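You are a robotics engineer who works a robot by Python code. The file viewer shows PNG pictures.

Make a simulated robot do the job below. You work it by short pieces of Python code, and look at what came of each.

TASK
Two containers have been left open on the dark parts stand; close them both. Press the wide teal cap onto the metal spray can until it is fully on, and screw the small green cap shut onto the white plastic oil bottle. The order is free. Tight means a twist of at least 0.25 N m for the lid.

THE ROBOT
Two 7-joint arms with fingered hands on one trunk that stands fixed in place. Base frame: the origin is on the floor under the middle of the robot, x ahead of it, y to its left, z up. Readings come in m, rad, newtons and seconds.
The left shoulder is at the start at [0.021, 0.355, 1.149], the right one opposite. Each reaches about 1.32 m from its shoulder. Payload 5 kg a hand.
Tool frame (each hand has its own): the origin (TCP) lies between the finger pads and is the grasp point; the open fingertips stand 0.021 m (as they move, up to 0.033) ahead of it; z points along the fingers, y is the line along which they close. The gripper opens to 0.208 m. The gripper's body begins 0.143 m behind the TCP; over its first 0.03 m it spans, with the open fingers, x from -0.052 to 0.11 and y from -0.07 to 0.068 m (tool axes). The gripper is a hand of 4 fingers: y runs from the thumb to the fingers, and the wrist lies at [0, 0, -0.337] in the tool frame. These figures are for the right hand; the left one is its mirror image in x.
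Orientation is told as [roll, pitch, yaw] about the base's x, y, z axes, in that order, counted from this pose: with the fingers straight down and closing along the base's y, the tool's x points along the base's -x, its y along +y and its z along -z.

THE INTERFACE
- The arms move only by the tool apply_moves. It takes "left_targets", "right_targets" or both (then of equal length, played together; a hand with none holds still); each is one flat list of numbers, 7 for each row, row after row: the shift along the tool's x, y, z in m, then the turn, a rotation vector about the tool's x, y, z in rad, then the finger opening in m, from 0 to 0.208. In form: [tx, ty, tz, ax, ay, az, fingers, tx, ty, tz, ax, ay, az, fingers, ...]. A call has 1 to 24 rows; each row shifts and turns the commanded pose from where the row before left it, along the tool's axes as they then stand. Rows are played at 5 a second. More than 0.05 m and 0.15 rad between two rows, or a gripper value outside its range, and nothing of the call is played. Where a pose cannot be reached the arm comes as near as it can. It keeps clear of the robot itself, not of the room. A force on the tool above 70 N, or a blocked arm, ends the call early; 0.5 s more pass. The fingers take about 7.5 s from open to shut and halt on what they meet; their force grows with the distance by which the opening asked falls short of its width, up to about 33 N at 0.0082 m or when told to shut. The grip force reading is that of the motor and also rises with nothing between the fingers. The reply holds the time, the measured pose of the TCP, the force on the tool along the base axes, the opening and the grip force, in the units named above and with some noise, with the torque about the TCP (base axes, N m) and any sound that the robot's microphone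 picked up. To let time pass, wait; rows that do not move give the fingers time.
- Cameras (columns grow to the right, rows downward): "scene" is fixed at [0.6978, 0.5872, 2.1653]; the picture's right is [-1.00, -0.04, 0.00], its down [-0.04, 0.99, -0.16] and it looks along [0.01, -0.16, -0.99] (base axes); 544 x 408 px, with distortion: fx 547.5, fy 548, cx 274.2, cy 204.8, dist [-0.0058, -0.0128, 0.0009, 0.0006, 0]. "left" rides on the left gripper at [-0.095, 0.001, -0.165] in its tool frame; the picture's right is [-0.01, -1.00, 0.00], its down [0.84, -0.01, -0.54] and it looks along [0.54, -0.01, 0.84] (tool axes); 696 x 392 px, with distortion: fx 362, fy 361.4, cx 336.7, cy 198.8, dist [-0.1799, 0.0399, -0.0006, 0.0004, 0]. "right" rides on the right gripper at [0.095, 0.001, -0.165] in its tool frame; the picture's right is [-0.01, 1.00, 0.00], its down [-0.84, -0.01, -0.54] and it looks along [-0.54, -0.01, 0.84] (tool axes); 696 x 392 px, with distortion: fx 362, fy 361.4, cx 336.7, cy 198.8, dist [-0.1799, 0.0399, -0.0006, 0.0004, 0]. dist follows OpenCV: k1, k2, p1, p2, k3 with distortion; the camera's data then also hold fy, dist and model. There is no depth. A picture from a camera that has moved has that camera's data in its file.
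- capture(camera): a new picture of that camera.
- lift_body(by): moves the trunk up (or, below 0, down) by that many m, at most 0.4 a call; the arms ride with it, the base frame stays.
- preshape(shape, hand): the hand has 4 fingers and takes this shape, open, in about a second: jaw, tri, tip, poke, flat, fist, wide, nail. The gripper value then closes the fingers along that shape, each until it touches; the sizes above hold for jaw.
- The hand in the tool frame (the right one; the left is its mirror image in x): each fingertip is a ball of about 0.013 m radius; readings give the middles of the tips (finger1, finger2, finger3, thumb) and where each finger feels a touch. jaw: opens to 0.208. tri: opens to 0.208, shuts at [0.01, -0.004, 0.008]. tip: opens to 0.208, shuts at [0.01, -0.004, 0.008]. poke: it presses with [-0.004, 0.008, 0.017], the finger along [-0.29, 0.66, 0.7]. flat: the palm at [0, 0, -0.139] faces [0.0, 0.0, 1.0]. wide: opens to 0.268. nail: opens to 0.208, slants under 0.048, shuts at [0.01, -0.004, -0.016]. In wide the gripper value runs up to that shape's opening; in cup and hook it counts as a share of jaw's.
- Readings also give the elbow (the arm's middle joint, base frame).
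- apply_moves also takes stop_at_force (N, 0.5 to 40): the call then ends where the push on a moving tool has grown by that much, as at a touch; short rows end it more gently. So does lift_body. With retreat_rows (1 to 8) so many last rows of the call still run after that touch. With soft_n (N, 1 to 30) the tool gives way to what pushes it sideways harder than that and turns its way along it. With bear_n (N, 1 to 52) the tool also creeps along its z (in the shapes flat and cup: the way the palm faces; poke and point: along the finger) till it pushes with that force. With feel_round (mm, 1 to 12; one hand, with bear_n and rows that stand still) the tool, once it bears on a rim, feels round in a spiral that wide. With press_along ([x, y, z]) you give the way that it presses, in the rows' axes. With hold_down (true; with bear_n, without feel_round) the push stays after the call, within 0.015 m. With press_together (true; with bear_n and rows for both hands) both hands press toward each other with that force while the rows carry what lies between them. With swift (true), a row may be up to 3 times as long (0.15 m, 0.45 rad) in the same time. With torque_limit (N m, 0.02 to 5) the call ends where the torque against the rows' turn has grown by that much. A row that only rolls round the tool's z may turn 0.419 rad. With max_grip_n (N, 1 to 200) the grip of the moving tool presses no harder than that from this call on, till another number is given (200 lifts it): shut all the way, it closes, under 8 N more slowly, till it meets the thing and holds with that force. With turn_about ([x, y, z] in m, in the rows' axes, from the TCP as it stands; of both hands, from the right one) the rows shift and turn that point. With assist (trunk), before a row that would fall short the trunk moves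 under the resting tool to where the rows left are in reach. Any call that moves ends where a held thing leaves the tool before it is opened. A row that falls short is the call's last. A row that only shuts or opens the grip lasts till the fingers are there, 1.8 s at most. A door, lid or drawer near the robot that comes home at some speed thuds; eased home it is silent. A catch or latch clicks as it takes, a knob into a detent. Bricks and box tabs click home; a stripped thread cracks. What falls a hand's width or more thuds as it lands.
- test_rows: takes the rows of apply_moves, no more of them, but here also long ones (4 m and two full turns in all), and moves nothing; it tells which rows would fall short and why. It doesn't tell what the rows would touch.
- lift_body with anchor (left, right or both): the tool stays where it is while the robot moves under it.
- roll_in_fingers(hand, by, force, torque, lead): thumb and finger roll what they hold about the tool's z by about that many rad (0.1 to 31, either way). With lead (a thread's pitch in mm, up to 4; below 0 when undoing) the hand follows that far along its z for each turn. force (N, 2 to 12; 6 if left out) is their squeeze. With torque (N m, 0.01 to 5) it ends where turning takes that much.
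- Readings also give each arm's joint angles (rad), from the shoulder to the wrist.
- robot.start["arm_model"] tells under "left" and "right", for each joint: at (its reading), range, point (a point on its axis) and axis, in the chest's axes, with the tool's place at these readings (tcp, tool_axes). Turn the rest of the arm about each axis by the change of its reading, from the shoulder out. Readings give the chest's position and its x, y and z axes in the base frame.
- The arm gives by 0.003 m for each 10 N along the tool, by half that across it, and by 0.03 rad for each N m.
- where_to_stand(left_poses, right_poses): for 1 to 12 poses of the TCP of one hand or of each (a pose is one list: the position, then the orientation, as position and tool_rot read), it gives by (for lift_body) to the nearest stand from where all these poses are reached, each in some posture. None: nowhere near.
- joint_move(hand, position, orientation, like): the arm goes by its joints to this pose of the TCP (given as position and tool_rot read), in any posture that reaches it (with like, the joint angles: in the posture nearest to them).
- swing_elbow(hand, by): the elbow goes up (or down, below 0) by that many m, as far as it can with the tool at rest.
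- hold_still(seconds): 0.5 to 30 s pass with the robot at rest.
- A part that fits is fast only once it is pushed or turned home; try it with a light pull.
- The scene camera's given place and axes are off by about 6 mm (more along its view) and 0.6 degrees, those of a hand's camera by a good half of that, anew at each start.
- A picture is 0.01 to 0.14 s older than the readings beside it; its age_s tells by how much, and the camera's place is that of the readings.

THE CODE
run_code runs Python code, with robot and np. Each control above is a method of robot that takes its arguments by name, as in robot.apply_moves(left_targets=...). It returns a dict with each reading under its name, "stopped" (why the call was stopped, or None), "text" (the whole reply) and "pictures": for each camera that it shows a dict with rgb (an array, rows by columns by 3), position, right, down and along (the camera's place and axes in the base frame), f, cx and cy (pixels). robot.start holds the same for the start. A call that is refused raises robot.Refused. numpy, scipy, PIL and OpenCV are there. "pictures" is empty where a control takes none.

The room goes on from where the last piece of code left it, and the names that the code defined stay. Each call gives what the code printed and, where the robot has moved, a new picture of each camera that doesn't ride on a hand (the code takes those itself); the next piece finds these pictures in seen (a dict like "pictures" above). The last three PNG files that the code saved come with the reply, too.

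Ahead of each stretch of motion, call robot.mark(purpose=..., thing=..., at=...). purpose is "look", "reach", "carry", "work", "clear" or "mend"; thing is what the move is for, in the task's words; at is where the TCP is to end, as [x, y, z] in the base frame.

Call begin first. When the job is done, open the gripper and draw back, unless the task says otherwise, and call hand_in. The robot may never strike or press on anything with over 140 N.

Request:
begin()

```text
The code runs in /workdir/runs/start0.
time_s: 0.0
left_position: [0.3733, 0.6403, 1.1439]
left_tool_rot: [0.0, -0.001, 0.584]
left_contact_force: [0.5, -1.3, -0.3]
left_ft_torque: [0.01, -0.04, -0.01]
left_opening: 0.2078
left_grip_force: 0.0
left_shape: jaw
left_fingertips: [[-0.0286, 0.117, 0.0078], [0.0291, 0.1177, 0.0075], [0.0291, -0.1173, 0.0082], [-0.0291, -0.1169, 0.0079]]
left_joint angles: [0.483, 2.021, -0.009, 2.079, -0.963, 1.784, -0.525]
left_elbow: [-0.0479, 0.8153, 1.3631]
right_position: [0.4485, 0.1297, 1.0907]
right_tool_rot: [-0.001, 0.001, 0.584]
right_contact_force: [-0.1, 0.3, 0.0]
right_ft_torque: [0.02, -0.02, -0.01]
right_opening: 0.2079
right_grip_force: 0.0
right_shape: jaw
right_fingertips: [[0.0285, 0.1161, 0.0085], [-0.029, 0.1164, 0.0094], [-0.0286, -0.116, 0.0094], [0.0292, -0.1172, 0.008]]
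right_joint angles: [1.92, 0.021, -1.339, 1.696, -1.19, 1.751, 2.738]
right_elbow: [0.5013, -0.3314, 1.3295]
trunk travel left (down, up): [-0.526, 0.095]
chest position: [0.0003, 0.0008, 1.1487]
chest axes: [[1.0, 0.0, -0.0027], [0.0, 1.0, 0.0], [0.0027, 0.0, 1.0]]
at 0 s; pictures: scene
```

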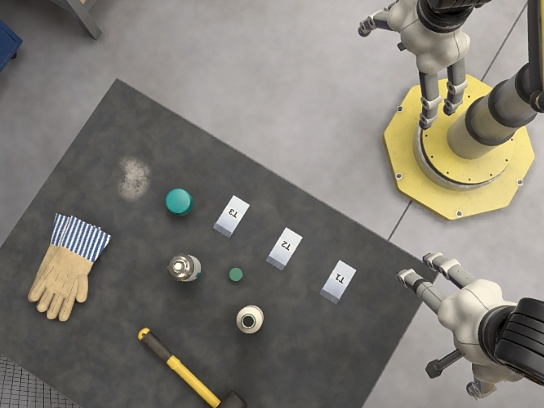

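```python
import numpy as np, cv2
from PIL import Image
print(robot.start.keys())
print(robot.start['text'])
print(robot.start['arm_model'])
P={}
for c in ['scene','left','right']:
    r=robot.capture(camera=c)
    p=r['pictures'][c]; P[c]=p
    print(c,{k:v for k,v in p.items() if k!='rgb'})
    im=Image.fromarray(p['rgb']); 
    im.resize((im.width*2,im.height*2),Image.LANCZOS).save(c+'.png')
```

```text
dict_keys(['stopped', 'text', 'time_s', 'left_position', 'left_tool_rot', 'left_contact_force', 'left_ft_torque', 'left_opening', 'left_grip_force', 'left_shape', 'left_fingertips', 'left_joint angles', 'left_elbow', 'right_position', 'right_tool_rot', 'right_contact_force', 'right_ft_torque', 'right_opening', 'right_grip_force', 'right_shape', 'right_fingertips', 'right_joint angles', 'right_elbow', 'trunk travel left (down, up)', 'chest position', 'chest axes', 'pictures', 'arm_model'])
time_s: 0.0
left_position: [0.3733, 0.6403, 1.1439]
left_tool_rot: [0.0, -0.001, 0.584]
left_contact_force: [0.5, -1.3, -0.3]
left_ft_torque: [0.01, -0.04, -0.01]
left_opening: 0.2078
left_grip_force: 0.0
left_shape: jaw
left_fingertips: [[-0.0286, 0.117, 0.0078], [0.0291, 0.1177, 0.0075], [0.0291, -0.1173, 0.0082], [-0.0291, -0.1169, 0.0079]]
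left_joint angles: [0.483, 2.021, -0.009, 2.079, -0.963, 1.784, -0.525]
left_elbow: [-0.0479, 0.8153, 1.3631]
right_position: [0.4485, 0.1297, 1.0907]
right_tool_rot: [-0.001, 0.001, 0.584]
right_contact_force: [-0.1, 0.3, 0.0]
right_ft_torque: [0.02, -0.02, -0.01]
right_opening: 0.2079
right_grip_force: 0.0
right_shape: jaw
right_fingertips: [[0.0285, 0.1161, 0.0085], [-0.029, 0.1164, 0.0094], [-0.0286, -0.116, 0.0094], [0.0292, -0.1172, 0.008]]
right_joint angles: [1.92, 0.021, -1.339, 1.696, -1.19, 1.751, 2.738]
right_elbow: [0.5013, -0.3314, 1.3295]
trunk travel left (down, up): [-0.526, 0.095]
chest position: [0.0003, 0.0008, 1.1487]
chest axes: [[1.0, 0.0, -0.0027], [0.0, 1.0, 0.0], [0.0027, 0.0, 1.0]]
{'left': {'at': [0.48293, 2.02057, -0.00803, 2.07869, -0.96307, 1.78303, -0.52569], 'range': [[-1.15192, 2.96706], [-0.40143, 2.56563], [-2.56563, 2.56563], [0.03491, 2.51327], [-2.86234, 2.86234], [-2.00713, 2.00713], [-3.00197, 3.00197]], 'point': [[0.02, 0.2686, 0.0], [0.02, 0.3553, 0.0], [-0.0108, 0.493, 0.0589], [-0.0498, 0.8144, 0.2132], [0.0914, 0.7782, 0.266], [0.3713, 0.6391, 0.3341], [0.3714, 0.6391, 0.2791]], 'axis': [[0.0, -1.0, 0.0], [0.8857, 0.0, 0.4643], [0.2019, -0.9006, -0.385], [0.411, 0.4347, -0.8013], [-0.875, 0.4349, -0.2128], [0.4449, 0.8956, 0.0014], [-0.0027, -0.0003, 1.0]], 'slides': [False, False, False, False, False, False, False], 'tcp': [0.3722, 0.6392, -0.0031], 'tool_axes': [[-0.8342, -0.5514, -0.0024], [-0.5514, 0.8342, -0.0012], [0.0027, 0.0003, -1.0]]}, 'right': {'at': [1.91969, 0.02112, -1.33797, 1.69716, -1.19119, 1.75091, 2.7379], 'range': [[-1.15192, 2.96706], [-0.40143, 2.56563], [-2.56563, 2.56563], [0.03491, 2.51327], [-2.86234, 2.86234], [-2.00713, 2.00713], [-3.00197, 3.00197]], 'point': [[0.02, -0.2686, 0.0], [0.02, -0.3553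, 0.0], [0.1637, -0.3585, 0.0522], [0.4966, -0.3299, 0.1825], [0.5042, -0.1804, 0.2231], [0.4474, 0.1291, 0.2803], [0.4476, 0.1291, 0.2253]], 'axis': [[0.0, -1.0, 0.0], [0.3418, 0.0, -0.9398], [0.9396, -0.021, 0.3417], [-0.3371, -0.2307, 0.9127], [-0.1776, 0.9677, 0.179], [-0.9837, -0.18, -0.0028], [0.0027, 0.0005, -1.0]], 'slides': [False, False, False, False, False, False, False], 'tcp': [0.4484, 0.1293, -0.0568], 'tool_axes': [[-0.8339, -0.552, -0.0025], [-0.552, 0.8339, -0.0011], [0.0027, 0.0005, -1.0]]}}
scene {'position': array([0.6978, 0.5872, 2.1653]), 'right': array([-0.9991, -0.0433,  0.    ]), 'down': array([-0.0427,  0.9868, -0.156 ]), 'along': array([ 0.0067, -0.1558, -0.9878]), 'f': 547.5, 'cx': 274.2, 'cy': 204.8, 'fy': 548.0, 'dist': array([-0.0058, -0.0128,  0.0009,  0.0006,  0.    ]), 'model': 'radial', 'age_s': 0.098}
left {'position': array([0.452 , 0.695 , 1.3094]), 'right': array([ 5.632e-01, -8.263e-01, -6.000e-04]), 'down': array([-0.6964, -0.4751,  0.538 ]), 'along': array([-0.4448, -0.3026, -0.8429]), 'f': 362.0, 'cx': 336.7, 'cy': 198.8, 'fy': 361.4, 'dist': array([-0.1799,  0.0399, -0.0006,  0.0004,  0.    ]), 'model': 'radial', 'age_s': 0.072}
right {'position': array([0.3689, 0.0795, 1.2556]), 'right': array([-0.5401,  0.8415,  0.0011]), 'down': array([0.7094, 0.4546, 0.5386]), 'along': array([ 0.4527,  0.2917, -0.8426]), 'f': 362.0, 'cx': 336.7, 'cy': 198.8, 'fy': 361.4, 'dist': array([-0.1799,  0.0399, -0.0006,  0.0004,  0.    ]), 'model': 'radial', 'age_s': 0.077}
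at 0 s; pictures: scene.png, left.png, right.png
```

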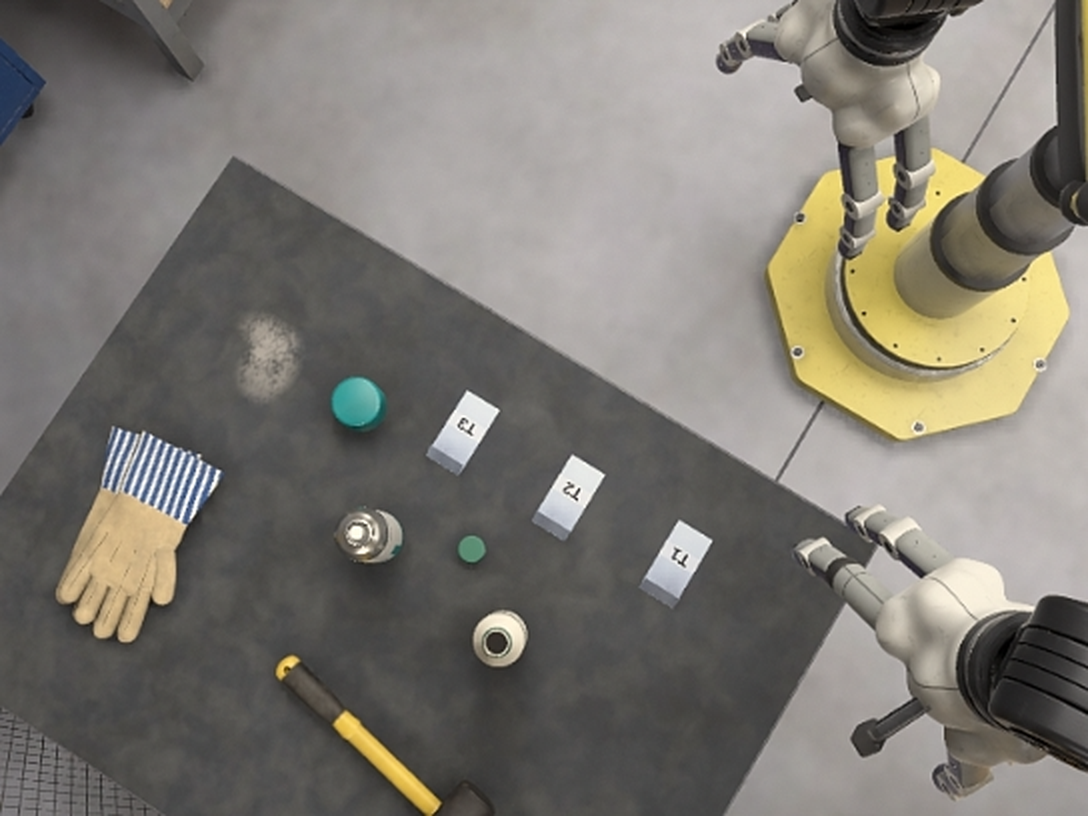

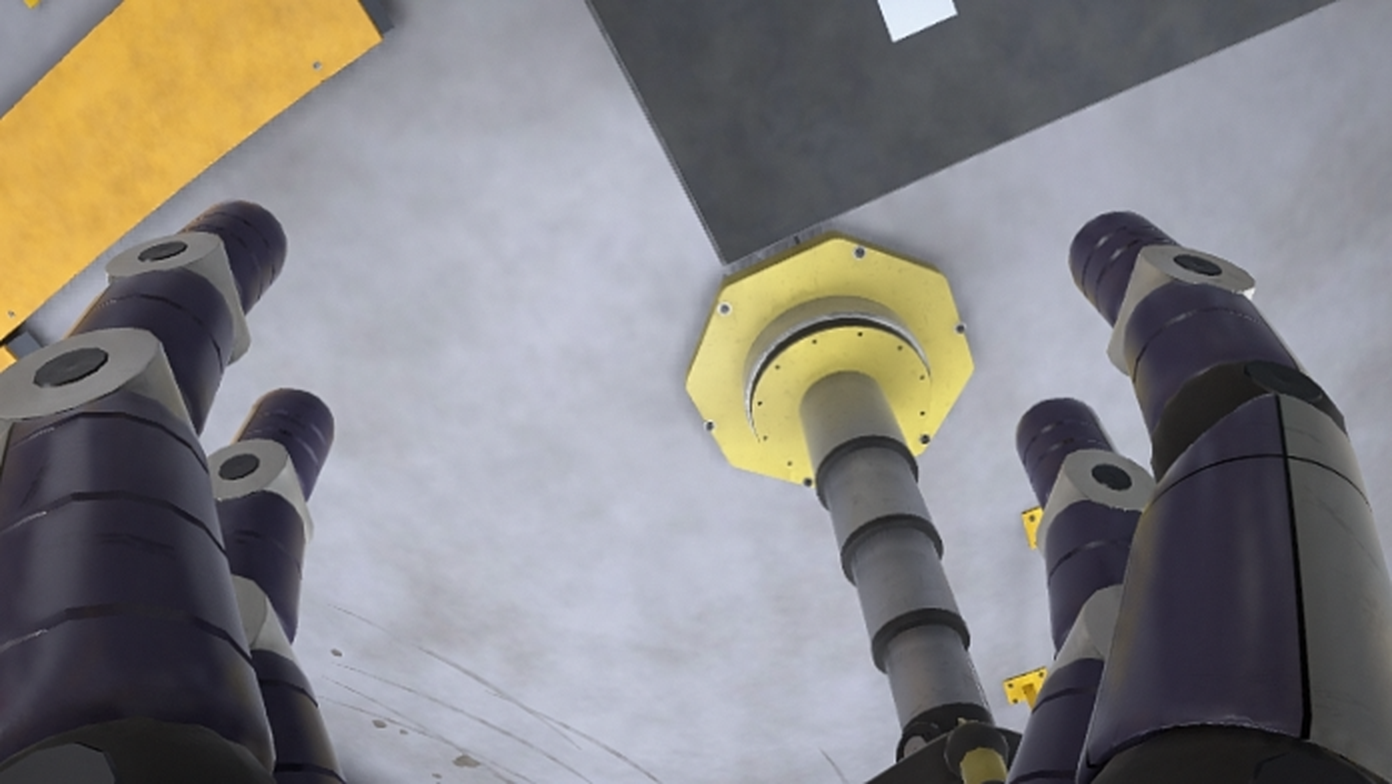

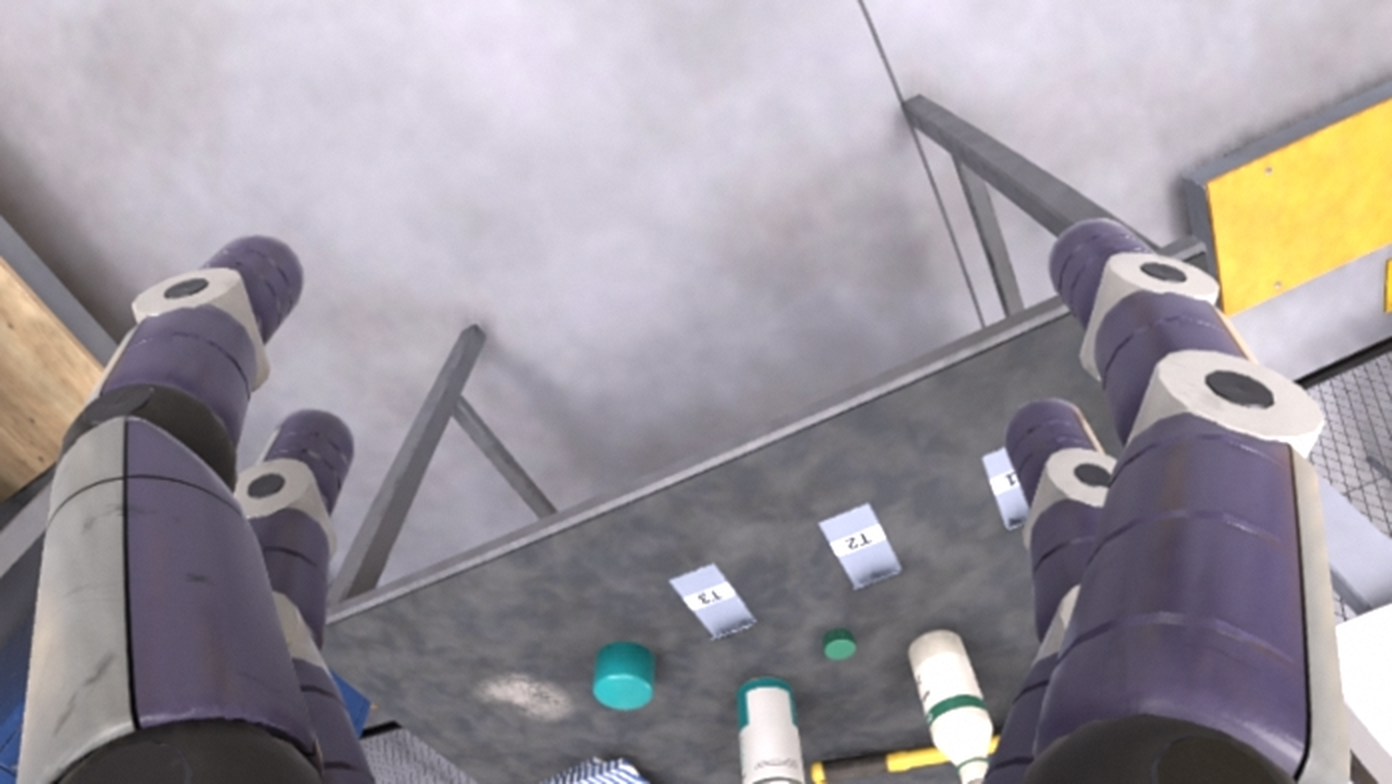

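```python
from scipy.spatial.transform import Rotation as Rot
def K(p): return np.array([[p['f'],0,p['cx']],[0,p['fy'],p['cy']],[0,0,1.]])
def Rc(p): return np.array([p['right'],p['down'],p['along']])
def ray(p,uv):
    n=cv2.undistortPointsIter(np.array([[uv]],float),K(p),np.array(p['dist']),None,None,(cv2.TERM_CRITERIA_COUNT,50,0))[0,0]
    d=Rc(p).T@np.array([n[0],n[1],1.]); return np.array(p['position']),d/np.linalg.norm(d)
def proj(p,X):
    X=np.atleast_2d(X).astype(float); c=(X-p['position'])@Rc(p).T
    uv,_=cv2.projectPoints(c,np.zeros(3),np.zeros(3),K(p),np.array(p['dist'])); return uv[:,0]
def tri(*obs):
    A=np.zeros((3,3));b=np.zeros(3);rs=[]
    for p,uv in obs:
        o,d=ray(p,uv);M=np.eye(3)-np.outer(d,d);A+=M;b+=M@o;rs.append((o,M))
    X=np.linalg.solve(A,b); return X,[np.linalg.norm(M@(X-o)) for o,M in rs]
def onz(p,uv,z):
    o,d=ray(p,uv); return o+d*(z-o[2])/d[2]
def crop(p,box,s,name,pts=None,grid=10):
    x0,y0,x1,y1=box
    a=cv2.resize(p['rgb'][y0:y1,x0:x1],None,fx=s,fy=s,interpolation=cv2.INTER_CUBIC).copy()
    if grid:
      for x in range((x0//grid+1)*grid,x1,grid):
        X=int((x-x0+.5)*s); cv2.line(a,(X,0),(X,8),(255,255,0),1)
        if x%(2*grid)==0: cv2.putText(a,str(x),(X-12,22),0,0.4,(255,255,0),1)
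      for y in range((y0//grid+1)*grid,y1,grid):
        Y=int((y-y0+.5)*s); cv2.line(a,(0,Y),(8,Y),(255,255,0),1)
        if y%(2*grid)==0: cv2.putText(a,str(y),(10,Y+4),0,0.4,(255,255,0),1)
    if pts is not None:
        for u,v in pts: cv2.circle(a,(int(round((u-x0+.5)*s-.5)),int(round((v-y0+.5)*s-.5))),1,(255,0,0),-1)
    Image.fromarray(a).save(name)
crop(P['scene'],(150,170,300,350),6,'a.png')
crop(P['right'],(280,240,520,392),5,'b.png')
```

```text
at 0 s; pictures: a.png, b.png
```

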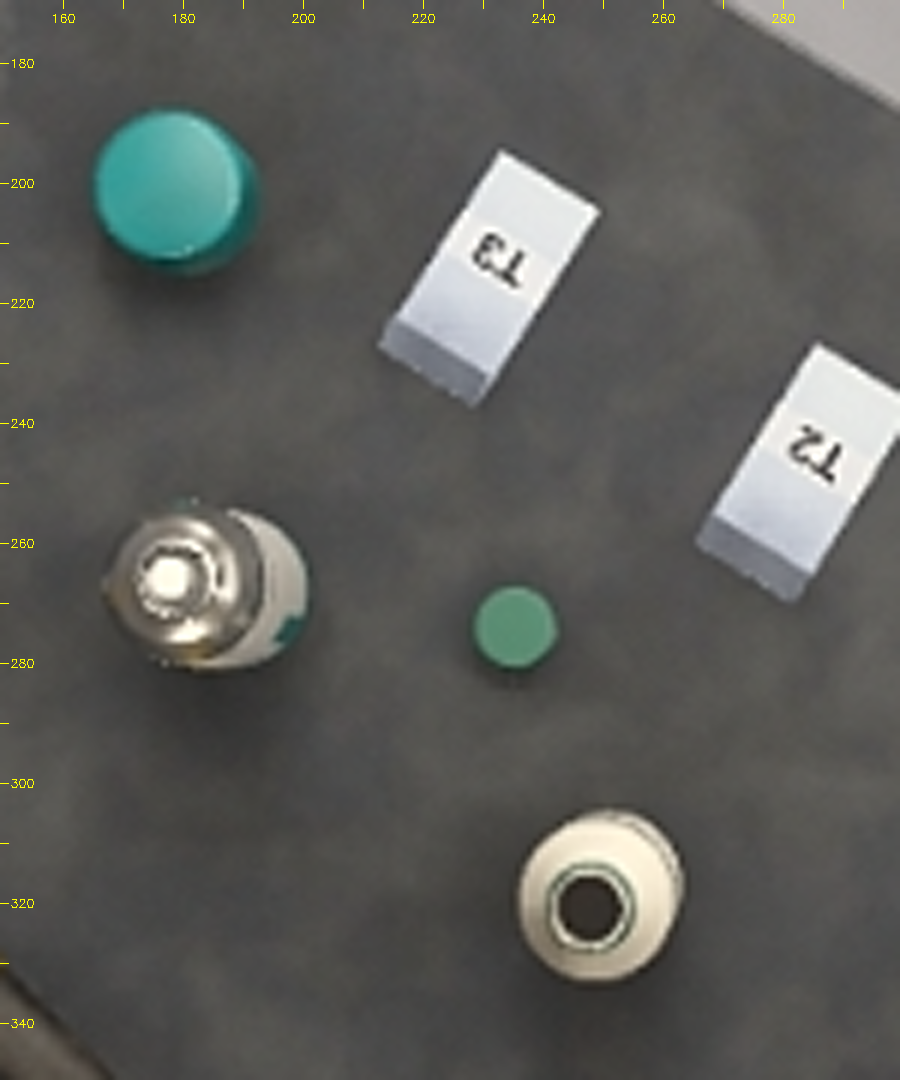

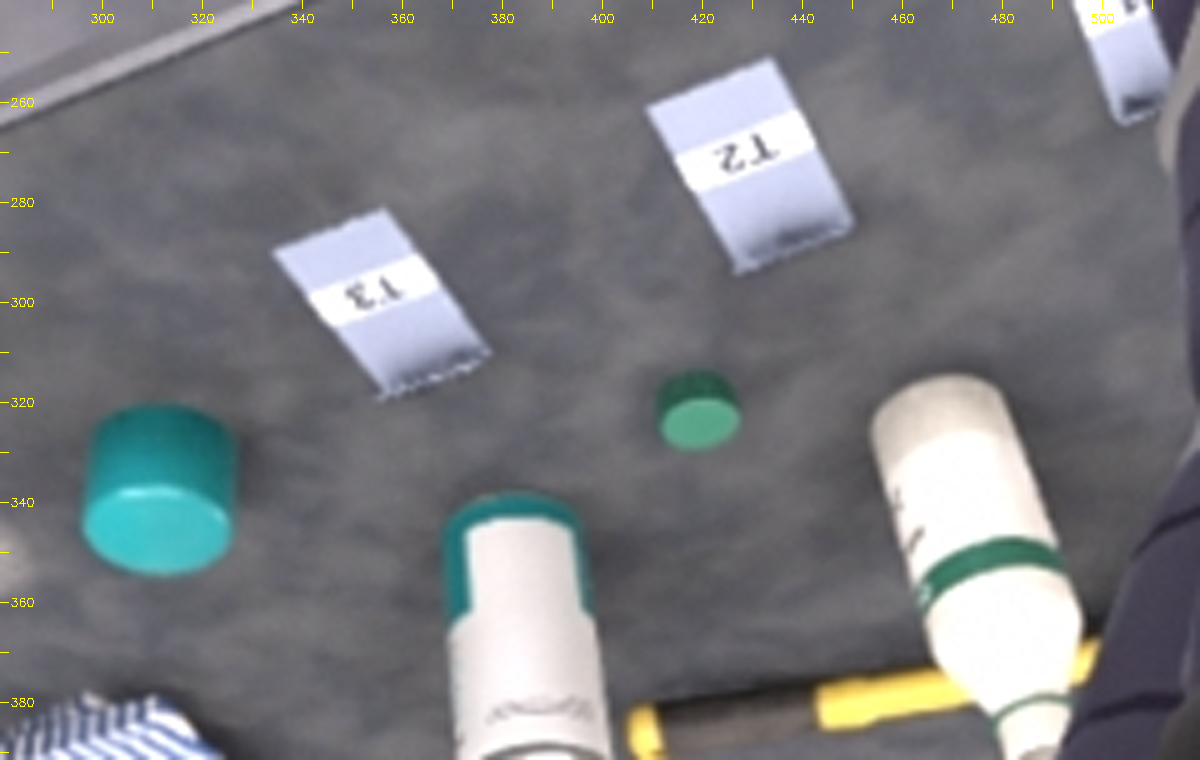

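```python
S,Rr=P['scene'],P['right']
print('teal top',tri((S,(177.2,200.2)),(Rr,(311.2,345.6))))
print('green top',tri((S,(235.2,273.9)),(Rr,(419.5,324.2))))
for a,b in [((233,194.3),(334,290)),((249.5,204.5),(356.5,281)),((285.7,226.5),(408.7,261)),((212.3,227),(355.5,319.5)),((228.5,237.3),(378,310.5)),((265.3,259.7),(427,294.5)),((281.7,270),(451,284.7))]:
    print(tri((S,a),(Rr,b)))
print('corner L', tri((S,(438,273)),(P['left'],(361.5,131.5))))
print('T1', tri((S,(356.5,270)),(P['left'],(446.5,21))), tri((S,(340,260)),(P['left'],(479,7.5))))
```

```text
teal top (array([0.94573711, 0.37866845, 0.81064009]), [np.float64(0.00779184461599808), np.float64(0.007791844615998444)])
green top (array([0.79349643, 0.5513072 , 0.78436299]), [np.float64(0.004671971707586691), np.float64(0.004671971707586729)])
(array([0.8103131 , 0.34984395, 0.77370348]), [np.float64(0.006473570804503183), np.float64(0.0064735708045033265)])
(array([0.76692612, 0.37348515, 0.77284979]), [np.float64(0.0054837662269297234), np.float64(0.005483766226929824)])
(array([0.67253678, 0.42484153, 0.77446534]), [np.float64(0.0036731311999074396), np.float64(0.0036731311999076517)])
(array([0.85942562, 0.43552297, 0.77460626]), [np.float64(0.004811815768616915), np.float64(0.004811815768616819)])
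(array([0.81596108, 0.46022599, 0.77101662]), [np.float64(0.005835027957403929), np.float64(0.005835027957403931)])
(array([0.72088554, 0.51138066, 0.77651026]), [np.float64(0.003422375534151985), np.float64(0.0034223755341518686)])
(array([0.67771448, 0.53551524, 0.77444063]), [np.float64(0.004090262121500894), np.float64(0.004090262121500876)])
corner L (array([0.27014509, 0.52046148, 0.70191832]), [np.float64(0.004409629562938185), np.float64(0.0044096295629382064)])
T1 (array([0.49612703, 0.53047925, 0.75507043]), [np.float64(0.008910296568954128), np.float64(0.008910296568954038)]) (array([0.53947745, 0.50741191, 0.76370073]), [np.float64(0.008625418971205657), np.float64(0.008625418971205692)])
at 0 s; pictures: none, as the robot has not moved
```

```python
R0=np.diag([-1.,1,-1])
def Rt(rpy): return Rot.from_euler('xyz',rpy).as_matrix()@R0
def rpy(R): return Rot.from_matrix(R@R0.T).as_euler('xyz')
for n,uv,z in [('teal',(177.2,200.2),.81),('green',(235.2,273.9),.782),('nozzle',(177.5,265.5),.93),('canshoulder',(180.5,266.5),.89),('neck',(247.7,320.8),.925),('c1',(117,78.5),.765),('c2',(438,273),.765)]:
    print(n,onz(S,uv,z).round(4))
def side(head,pitch):
    z=np.array([np.cos(head)*np.cos(pitch),np.sin(head)*np.cos(pitch),-np.sin(pitch)])
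    x=np.array([np.cos(head)*np.sin(pitch),np.sin(head)*np.sin(pitch),np.cos(pitch)])
    return np.array([x,np.cross(z,x),z]).T
LP=[[.945,.378,.80,0,0,-.6],[.91,.54,1.0,0,0,-.6],[.793,.551,.785,0,0,2.5],[.755,.665,.95,0,0,-2.2]]
print(robot.where_to_stand(left_poses=LP)['text'])
for pitch in [0,.1,.2,.3]:
    Rs=side(.945,pitch)
    print(pitch,robot.where_to_stand(left_poses=LP,right_poses=[[.745,.65,.825,*rpy(Rs)]]*4)['text'])
```

```text
teal [0.9508 0.3723 0.81  ]
green [0.7973 0.5483 0.782 ]
nozzle [0.9172 0.5394 0.93  ]
canshoulder [0.9172 0.5399 0.89  ]
neck [0.7537 0.6542 0.925 ]
c1 [1.1451 0.0409 0.765 ]
c2 [0.2842 0.5232 0.765 ]
by: 0.0
solution.py:74: UserWarning: Gimbal lock detected. Setting third angle to zero since it is not possible to uniquely determine all angles.
0 by: None
0.1 by: None
0.2 by: None
0.3 by: None
at 0 s; pictures: scene
```

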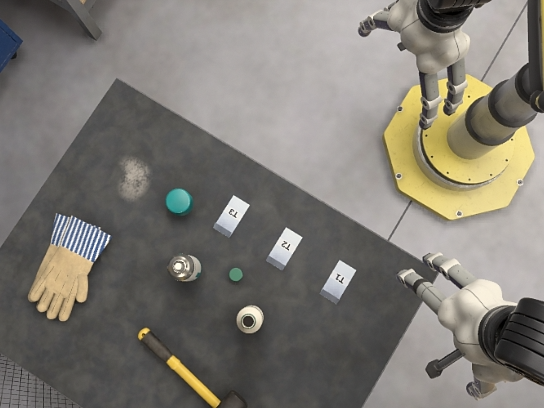

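```python
from scipy.optimize import least_squares, minimize
AM=robot.start['arm_model']
chest=np.array(robot.start['chest position']); CA=np.array(robot.start['chest axes']).T
def fk(h,q,dz=0,full=False):
    m=AM[h];R=np.eye(3);t=np.zeros(3);pts=[]
    for i in range(7):
        a=np.array(m['axis'][i]);a=a/np.linalg.norm(a);p=np.array(m['point'][i])
        pts.append(R@p+t)
        Ri=Rot.from_rotvec(a*(q[i]-m['at'][i])).as_matrix()
        t=R@(p-Ri@p)+t;R=R@Ri
    c=chest+[0,0,dz]
    X=CA@(R@np.array(m['tcp'])+t)+c; T=CA@R@np.array(m['tool_axes']).T
    if full: return X,T,np.array(pts)@CA.T+c
    return X,T
def ik(h,X,T,q0,dz=0,wr=0.3,reg=1e-3):
    rg=np.array(AM[h]['range'])
    def f(q):
        x,t=fk(h,q,dz); return np.r_[x-X,wr*Rot.from_matrix(t@T.T).as_rotvec(),reg*(q-q0)]
    s=least_squares(f,np.clip(q0,rg[:,0]+.031,rg[:,1]-.031),bounds=(rg[:,0]+.03,rg[:,1]-.03))
    return s.x,np.linalg.norm(s.fun[:3]),np.linalg.norm(s.fun[3:6])/max(wr,1e-9)
qR=np.array(robot.start['right_joint angles']);qL=np.array(robot.start['left_joint angles'])
print(fk('right',qR),fk('left',qL)[0])
np.set_printoptions(precision=4,suppress=True,linewidth=160)
for dz in [0,-.1,-.2,-.3]:
    q,e,er=ik('right',np.array([.752,.655,.825]),side(1.0,0.1),qR,dz,wr=0.003,reg=1e-4)
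    x,t,pts=fk('right',q,dz,True)
    print(dz,q,e,er,x,t[:,2],pts[3])
```

```text
(array([0.44871786, 0.12998405, 1.09051521]), array([[-8.34558808e-01, -5.51015504e-01, -1.11417844e-03],
       [-5.51012451e-01,  8.34552869e-01, -4.18962214e-04],
       [ 1.18822474e-03,  2.37729137e-04, -1.00000671e+00]])) [0.37194943 0.64024992 1.14428674]
0 [ 1.1555 -0.3714 -1.5483  0.8611 -2.4989  0.0629  2.9627] 0.05067291171580832 2.308034786103552 [0.7337 0.6084 0.8331] [ 0.337   0.9255 -0.173 ] [ 0.4423 -0.1349  0.9621]
-0.1 [ 1.2744 -0.3714 -1.5484  0.8999 -2.5274  0.0641  2.9719] 0.03748665715573541 2.4325757140972413 [0.7391 0.62   0.8289] [ 0.3227  0.9388 -0.1206] [ 0.4614 -0.1349  0.9135]
-0.2 [ 1.4059 -0.3714 -1.5674  0.9364  0.0769 -0.0786  2.5949] 0.02929477485785611 0.40438705102923217 [0.7423 0.6274 0.8266] [ 0.3295  0.9423 -0.0592] [ 0.4752 -0.1349  0.8718]
-0.3 [ 1.5412 -0.3714 -1.5697  0.9478  0.0267 -0.0787  2.9717] 0.02599842061344933 0.2849852669407316 [0.7436 0.6304 0.8253] [ 0.3241  0.946  -0.0117] [ 0.4814 -0.1349  0.8338]
at 0 s; pictures: none, as the robot has not moved
```

```python
import warnings; warnings.filterwarnings('ignore')
B=np.array([.752,.655])
for head,pitch in [(1.24,.06),(1.24,.12)]:
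  for back in [.01,.015,.02,.025,.03,.035,.04,.05]:
    T=side(head,pitch); X=np.r_[B,.83]-back*T[:,2]
    a=robot.where_to_stand(right_poses=[[*X,*rpy(T)]])['text']
    b=robot.where_to_stand(right_poses=[[*X,*rpy(T)]],left_poses=[[.755,.665,.95,0,0,-2.2]])['text']
    print(head,pitch,back,a,b)
```

```text
1.24 0.06 0.01 by: None by: None
1.24 0.06 0.015 by: None by: None
1.24 0.06 0.02 by: None by: None
1.24 0.06 0.025 by: None by: None
1.24 0.06 0.03 by: None by: None
1.24 0.06 0.035 by: None by: None
1.24 0.06 0.04 by: None by: None
1.24 0.06 0.05 by: -0.1 by: -0.1
1.24 0.12 0.01 by: None by: None
1.24 0.12 0.015 by: None by: None
1.24 0.12 0.02 by: None by: None
1.24 0.12 0.025 by: None by: None
1.24 0.12 0.03 by: None by: None
1.24 0.12 0.035 by: None by: None
1.24 0.12 0.04 by: None by: None
1.24 0.12 0.05 by: None by: None
at 0 s; pictures: scene
```

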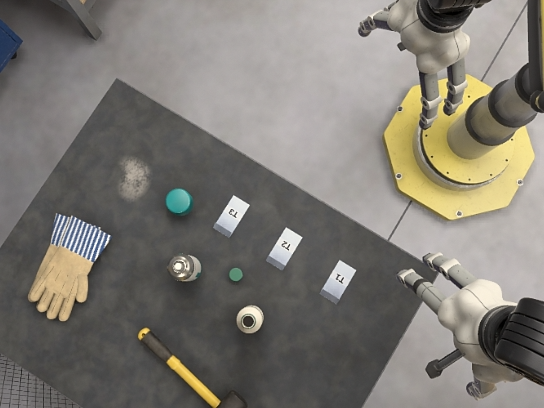

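```python
from scipy.interpolate import CubicSpline, PchipInterpolator
LAST=robot.start
def pose(h='left',r=None):
    r=r or LAST
    return np.array(r[h+'_position']),Rt(r[h+'_tool_rot'])
def rows_from(X0,T0,poses,grips):
    out=[];X,T=X0,T0
    for (x,t),g in zip(poses,grips):
        out+= [*(T.T@(x-X)),*Rot.from_matrix(T.T@t).as_rotvec(),g]; X,T=x,t
    return [float(v) for v in out]
def ease(n,a=0.25):
    t=(np.arange(n)+.5)/n; v=np.minimum(1,np.minimum(t,1-t)/a+.25); return np.cumsum(v)/v.sum()
def plan(h,vias,T1,g,n,start=None,a=0.25):
    X0,T0=start or pose(h)
    pts=np.array([X0,*vias]); d=np.r_[0,np.cumsum(np.linalg.norm(np.diff(pts,axis=0),axis=1)+1e-9)]
    sp=PchipInterpolator(d/d[-1],pts); s=ease(n,a)
    rv=Rot.from_matrix(T1@T0.T).as_rotvec()
    ps=[(sp(u),Rot.from_rotvec(rv*u).as_matrix()@T0) for u in s]
    rows=rows_from(X0,T0,ps,[g]*n); A=np.array(rows).reshape(-1,7)
    print('max step',np.linalg.norm(A[:,:3],axis=1).max().round(4),np.linalg.norm(A[:,3:6],axis=1).max().round(4))
    return rows
def show(r,h='left'):
    print('\n'.join(l for l in r['text'].split('\n') if not l.startswith(('right' if h=='left' else 'left' if h=='right' else '~','chest a','trunk'))), '\nstopped:',r['stopped'])
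def do(h,rows,**k):
    global LAST
    LAST=robot.apply_moves(**{h+'_targets':rows},**k); show(LAST,h); return LAST
V=[]
def snap(c='left',name='l.png'):
    r=robot.capture(camera=c); p=r['pictures'][c]; p['r']={k:v for k,v in r.items() if k!='pictures'}; p['last']={k:v for k,v in LAST.items() if k!='pictures'}; p['cam']=c; V.append(p)
    im=Image.fromarray(p['rgb']); im.resize((im.width*2,im.height*2),Image.LANCZOS).save(name); print('view',len(V)-1); return p
robot.mark(purpose='reach',thing='small green cap',at=[.795,.55,.795])
LAST=robot.preshape(shape='tri',hand='left'); show(LAST)
rows=plan('left',[[.63,.588,1.07]],Rt([0,0,2.25]),.10,14)
print(robot.test_rows(left_targets=rows)['text'])
```

```text
time_s: 0.9
left_position: [0.3734, 0.6403, 1.1439]
left_tool_rot: [0.0, -0.001, 0.584]
left_contact_force: [1.2, -0.1, 0.1]
left_ft_torque: [0.03, 0.02, 0.02]
left_opening: 0.2078
left_grip_force: 0.0
left_shape: tri
left_fingertips: [[-0.0286, 0.117, 0.0078], [0.0291, 0.1177, 0.0075], [0.0291, -0.1173, 0.0082], [-0.0291, -0.1169, 0.0079]]
left_joint angles: [0.483, 2.021, -0.009, 2.079, -0.963, 1.784, -0.525]
left_elbow: [-0.0479, 0.8153, 1.3631]
chest position: [0.0003, 0.0008, 1.1487] 
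stopped: None
max step 0.0225 0.138
every row is in reach
left fingertips at the last pose, as now bent (base frame): [[0.52, 0.536, 1.063], [0.557, 0.491, 1.063], [0.739, 0.638, 1.063], [0.702, 0.683, 1.063]]
at 1 s; pictures: scene
```

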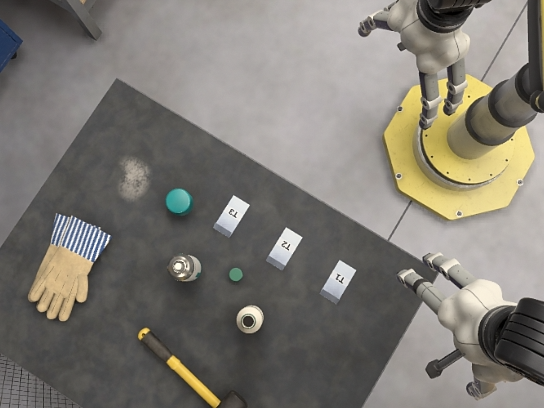

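```python
do('left',rows); p=snap()
```

```text
time_s: 4.3
left_position: [0.6284, 0.5872, 1.0724]
left_tool_rot: [0.001, -0.007, 2.252]
left_contact_force: [0.0, 0.5, 0.2]
left_ft_torque: [0.02, -0.08, 0.0]
left_opening: 0.0995
left_grip_force: 0.1
left_shape: tri
left_fingertips: [[-0.0287, 0.0622, 0.009], [0.0291, 0.0621, 0.0079], [0.0296, -0.0621, 0.0085], [-0.0291, -0.0627, 0.0093]]
left_joint angles: [-0.354, 2.346, 0.333, 1.702, -0.871, 1.379, 1.016]
left_elbow: [0.1815, 0.7108, 1.4784]
left joints allow a turn about the tool's z of: [4.189, -2.094]
chest position: [-0.0, 0.0008, 1.1484] 
stopped: None
view 0
at 4 s; pictures: scene, l.png
```

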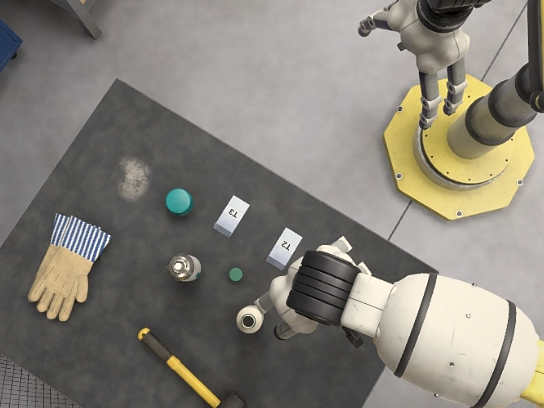

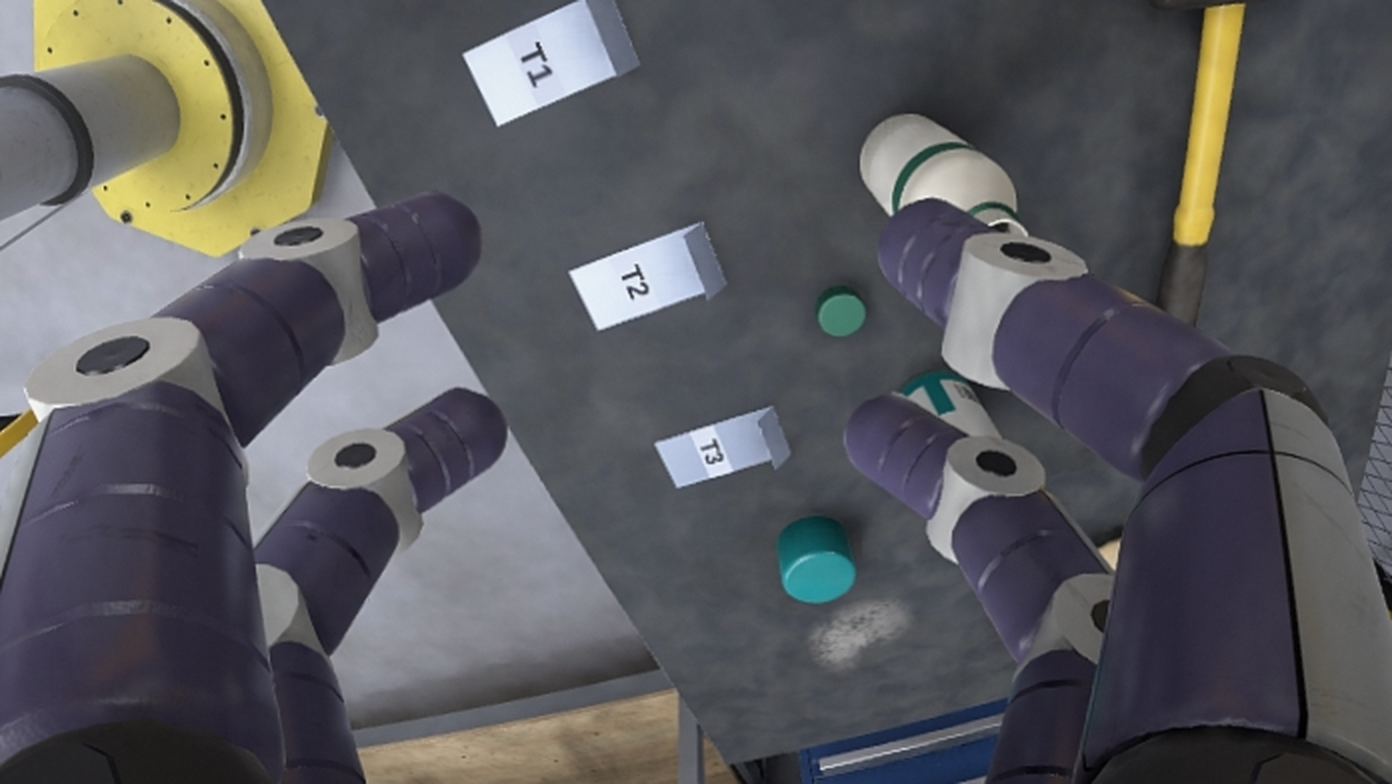

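```python
crop(V[0],(270,40,530,320),4,'a.png')
crop(V[0],(395,130,445,180),16,'b.png',grid=5)
def intool(p,uv,x):
    X,T=pose('left',p['last']); o,d=ray(p,uv); o=T.T@(o-X); d=T.T@d; return o+d*(x-o[0])/d[0]
print(V[0]['r'])
for x in [.015,.018]:
  print([intool(V[0],uv,-.029-x) for uv in [(57,177),(149,118),(513,126)]])
  print([intool(V[0],uv,.029-x) for uv in [(177.5,227.5),(498,231.5)]])
print(intool(V[0],(218,118),-.029),intool(V[0],(462,122),-.029),intool(V[0],(233,213),.029),intool(V[0],(443,217),.029))
```

```text
{'stopped': None, 'text': 'taken', 'taken': ''}
[array([-0.044 ,  0.0892, -0.073 ]), array([-0.044 ,  0.0802, -0.0204]), array([-0.044 , -0.0771, -0.0238])]
[array([ 0.014 ,  0.0786, -0.0223]), array([ 0.014 , -0.0859, -0.0222])]
[array([-0.047 ,  0.084 , -0.0783]), array([-0.047 ,  0.0755, -0.0287]), array([-0.047 , -0.0727, -0.032 ])]
[array([ 0.011 ,  0.0765, -0.0262]), array([ 0.011 , -0.0836, -0.0261])]
[-0.029   0.0622  0.0194] [-0.029  -0.0703  0.0195] [0.029  0.0599 0.0129] [ 0.029  -0.0675  0.0117]
at 4 s; pictures: a.png, b.png
```

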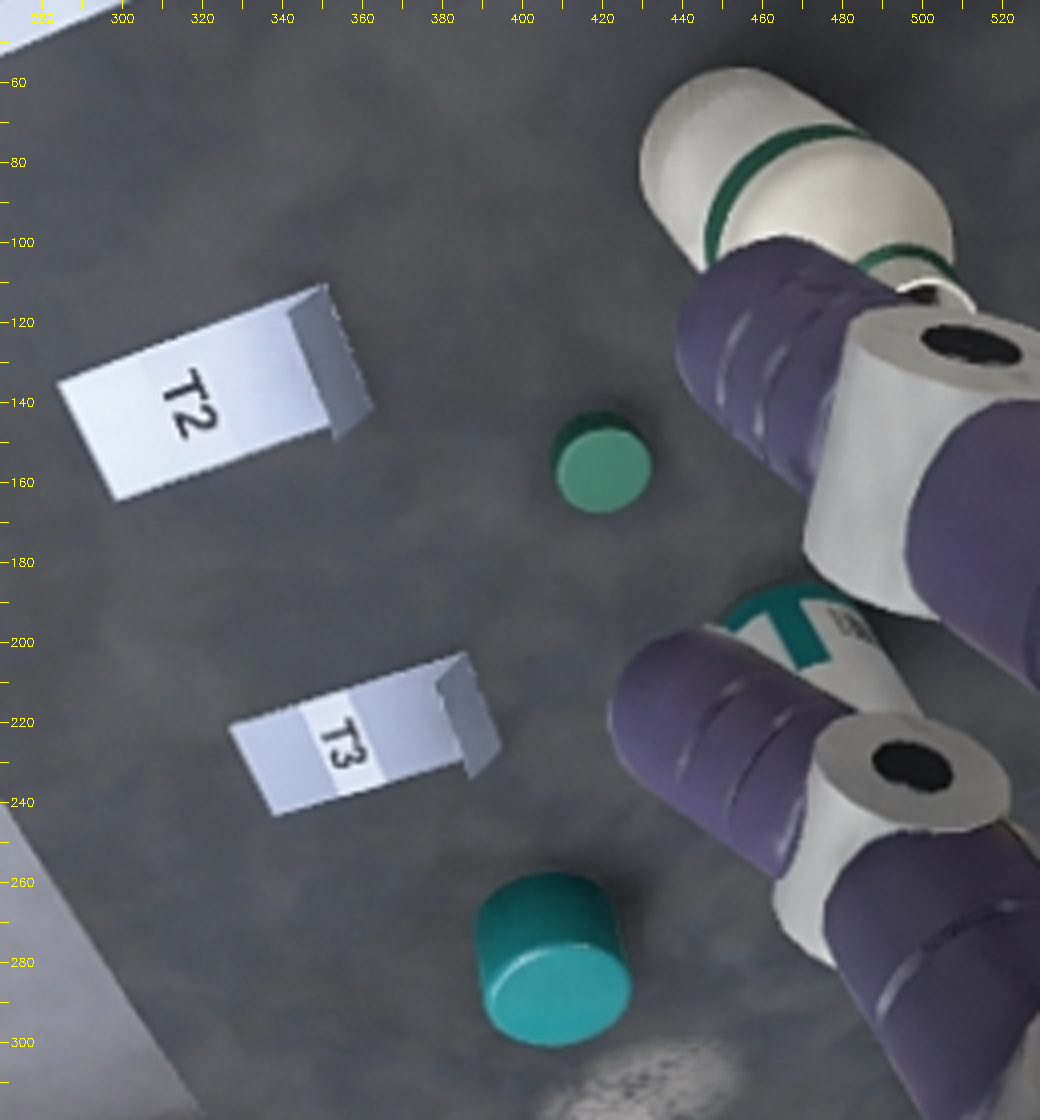

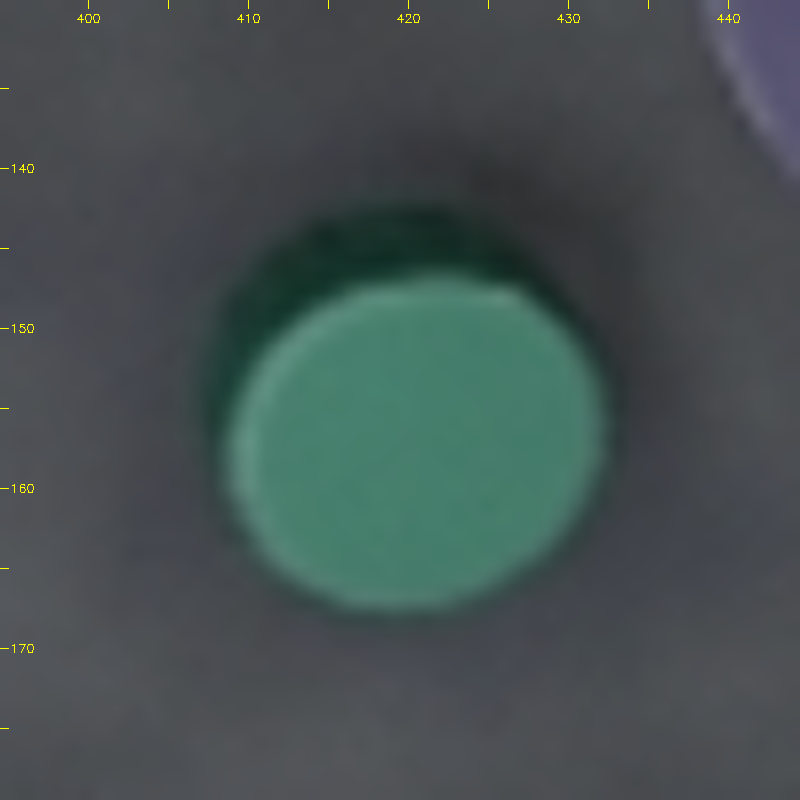

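```python
from scipy.ndimage import map_coordinates, gaussian_filter
for c in P: P[c]['cam']=c; P[c]['last']={k:v for k,v in robot.start.items() if k not in('pictures','arm_model')}
def edges(p,uv,nrm,w=3,minmag=4,sig=.6):
    im=np.stack([gaussian_filter(p['rgb'][...,k].astype(float),sig) for k in range(3)])
    s=np.arange(-w,w+.01,.1);out=[]
    for q,n in zip(uv,nrm):
        if not(3<q[0]<im.shape[2]-4 and 3<q[1]<im.shape[1]-4): continue
        xy=q+s[:,None]*n
        def samp(xy): return np.stack([map_coordinates(im[k],[xy[:,1],xy[:,0]],order=1,mode='nearest') for k in range(3)])
        g=np.linalg.norm(samp(xy+.7*n)-samp(xy-.7*n),axis=0); i=g.argmax()
        if g[i]>minmag and 2<i<len(s)-3:
            m=(abs(s-s[i])<1.0); ww=np.maximum(g[m]-.6*g[i],0); out.append(q+(s[m]@ww/ww.sum())*n)
    return np.array(out)
def circ(c,r,n=72,ax=None):
    a=np.linspace(0,2*np.pi,n,endpoint=False)
    if ax is None: e1,e2=np.eye(3)[:2]
    else:
        ax=ax/np.linalg.norm(ax);e1=np.cross(ax,[1,0,0.]);e1/=np.linalg.norm(e1);e2=np.cross(ax,e1)
    return np.array(c)+r*(np.cos(a)[:,None]*e1+np.sin(a)[:,None]*e2)
def contour_edges(p,uv,arc=None,center=None,**k):
    if center is not None: uv=uv-uv.mean(0)+center
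    t=np.roll(uv,-1,0)-np.roll(uv,1,0); n=np.c_[t[:,1],-t[:,0]]; n/=np.linalg.norm(n,axis=1)[:,None]
    if arc is not None:
        d=uv-uv.mean(0); a=np.degrees(np.arctan2(-d[:,1],d[:,0])); m=np.zeros(len(a),bool)
        for a0,a1 in np.atleast_2d(arc): m|=((a-a0)%360)<=(a1-a0)
        uv,n=uv[m],n[m]
    return edges(p,uv,n,**k)
def tipW(p,i):
    h=p['cam'];X,T=pose(h,p['last']);return X+T@np.array(p['last'][h+'_fingertips'][i])
p=V[0]
for i in range(4):
    c=tipW(p,i); print(proj(p,c),proj(P['left'],tipW(P['left'],i)),proj(Rr,tipW(Rr,i)))
pts=np.vstack([proj(p,circ(tipW(p,i),.013,ax=tipW(p,i)-p['position'])) for i in range(4)])
crop(p,(160,80,510,260),4,'a.png',pts)
print(tri((S,(235.2,273.9)),(p,(420.4,157.0))),tri((Rr,(419.5,324.2)),(p,(420.4,157.0))))
print(tri((S,(177.2,200.2)),(p,(408.5,287.8))),tri((Rr,(311.2,345.6)),(p,(408.5,287.8))))
```

```text
[[212.5062 125.5069]] [[122.923  128.5442]] [[549.9495 125.3502]]
[[227.3922 217.9041]] [[147.3367 216.1216]] [[524.1822 212.2648]]
[[435.4062 220.8549]] [[525.519 220.009]] [[149.2773 216.2767]]
[[453.8758 128.2033]] [[553.8057 133.5455]] [[118.0206 130.5754]]
(array([0.8022, 0.5577, 0.7684]), [np.float64(0.010523165424555196), np.float64(0.01052316542455513)]) (array([0.8038, 0.5684, 0.7702]), [np.float64(0.0012793575227933555), np.float64(0.0012793575227934143)])
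(array([0.9594, 0.3781, 0.7933]), [np.float64(0.010073860405321768), np.float64(0.01007386040532184)]) (array([0.9566, 0.3918, 0.7993]), [np.float64(0.002072676030528531), np.float64(0.0020726760305288345)])
at 4 s; pictures: a.png
```

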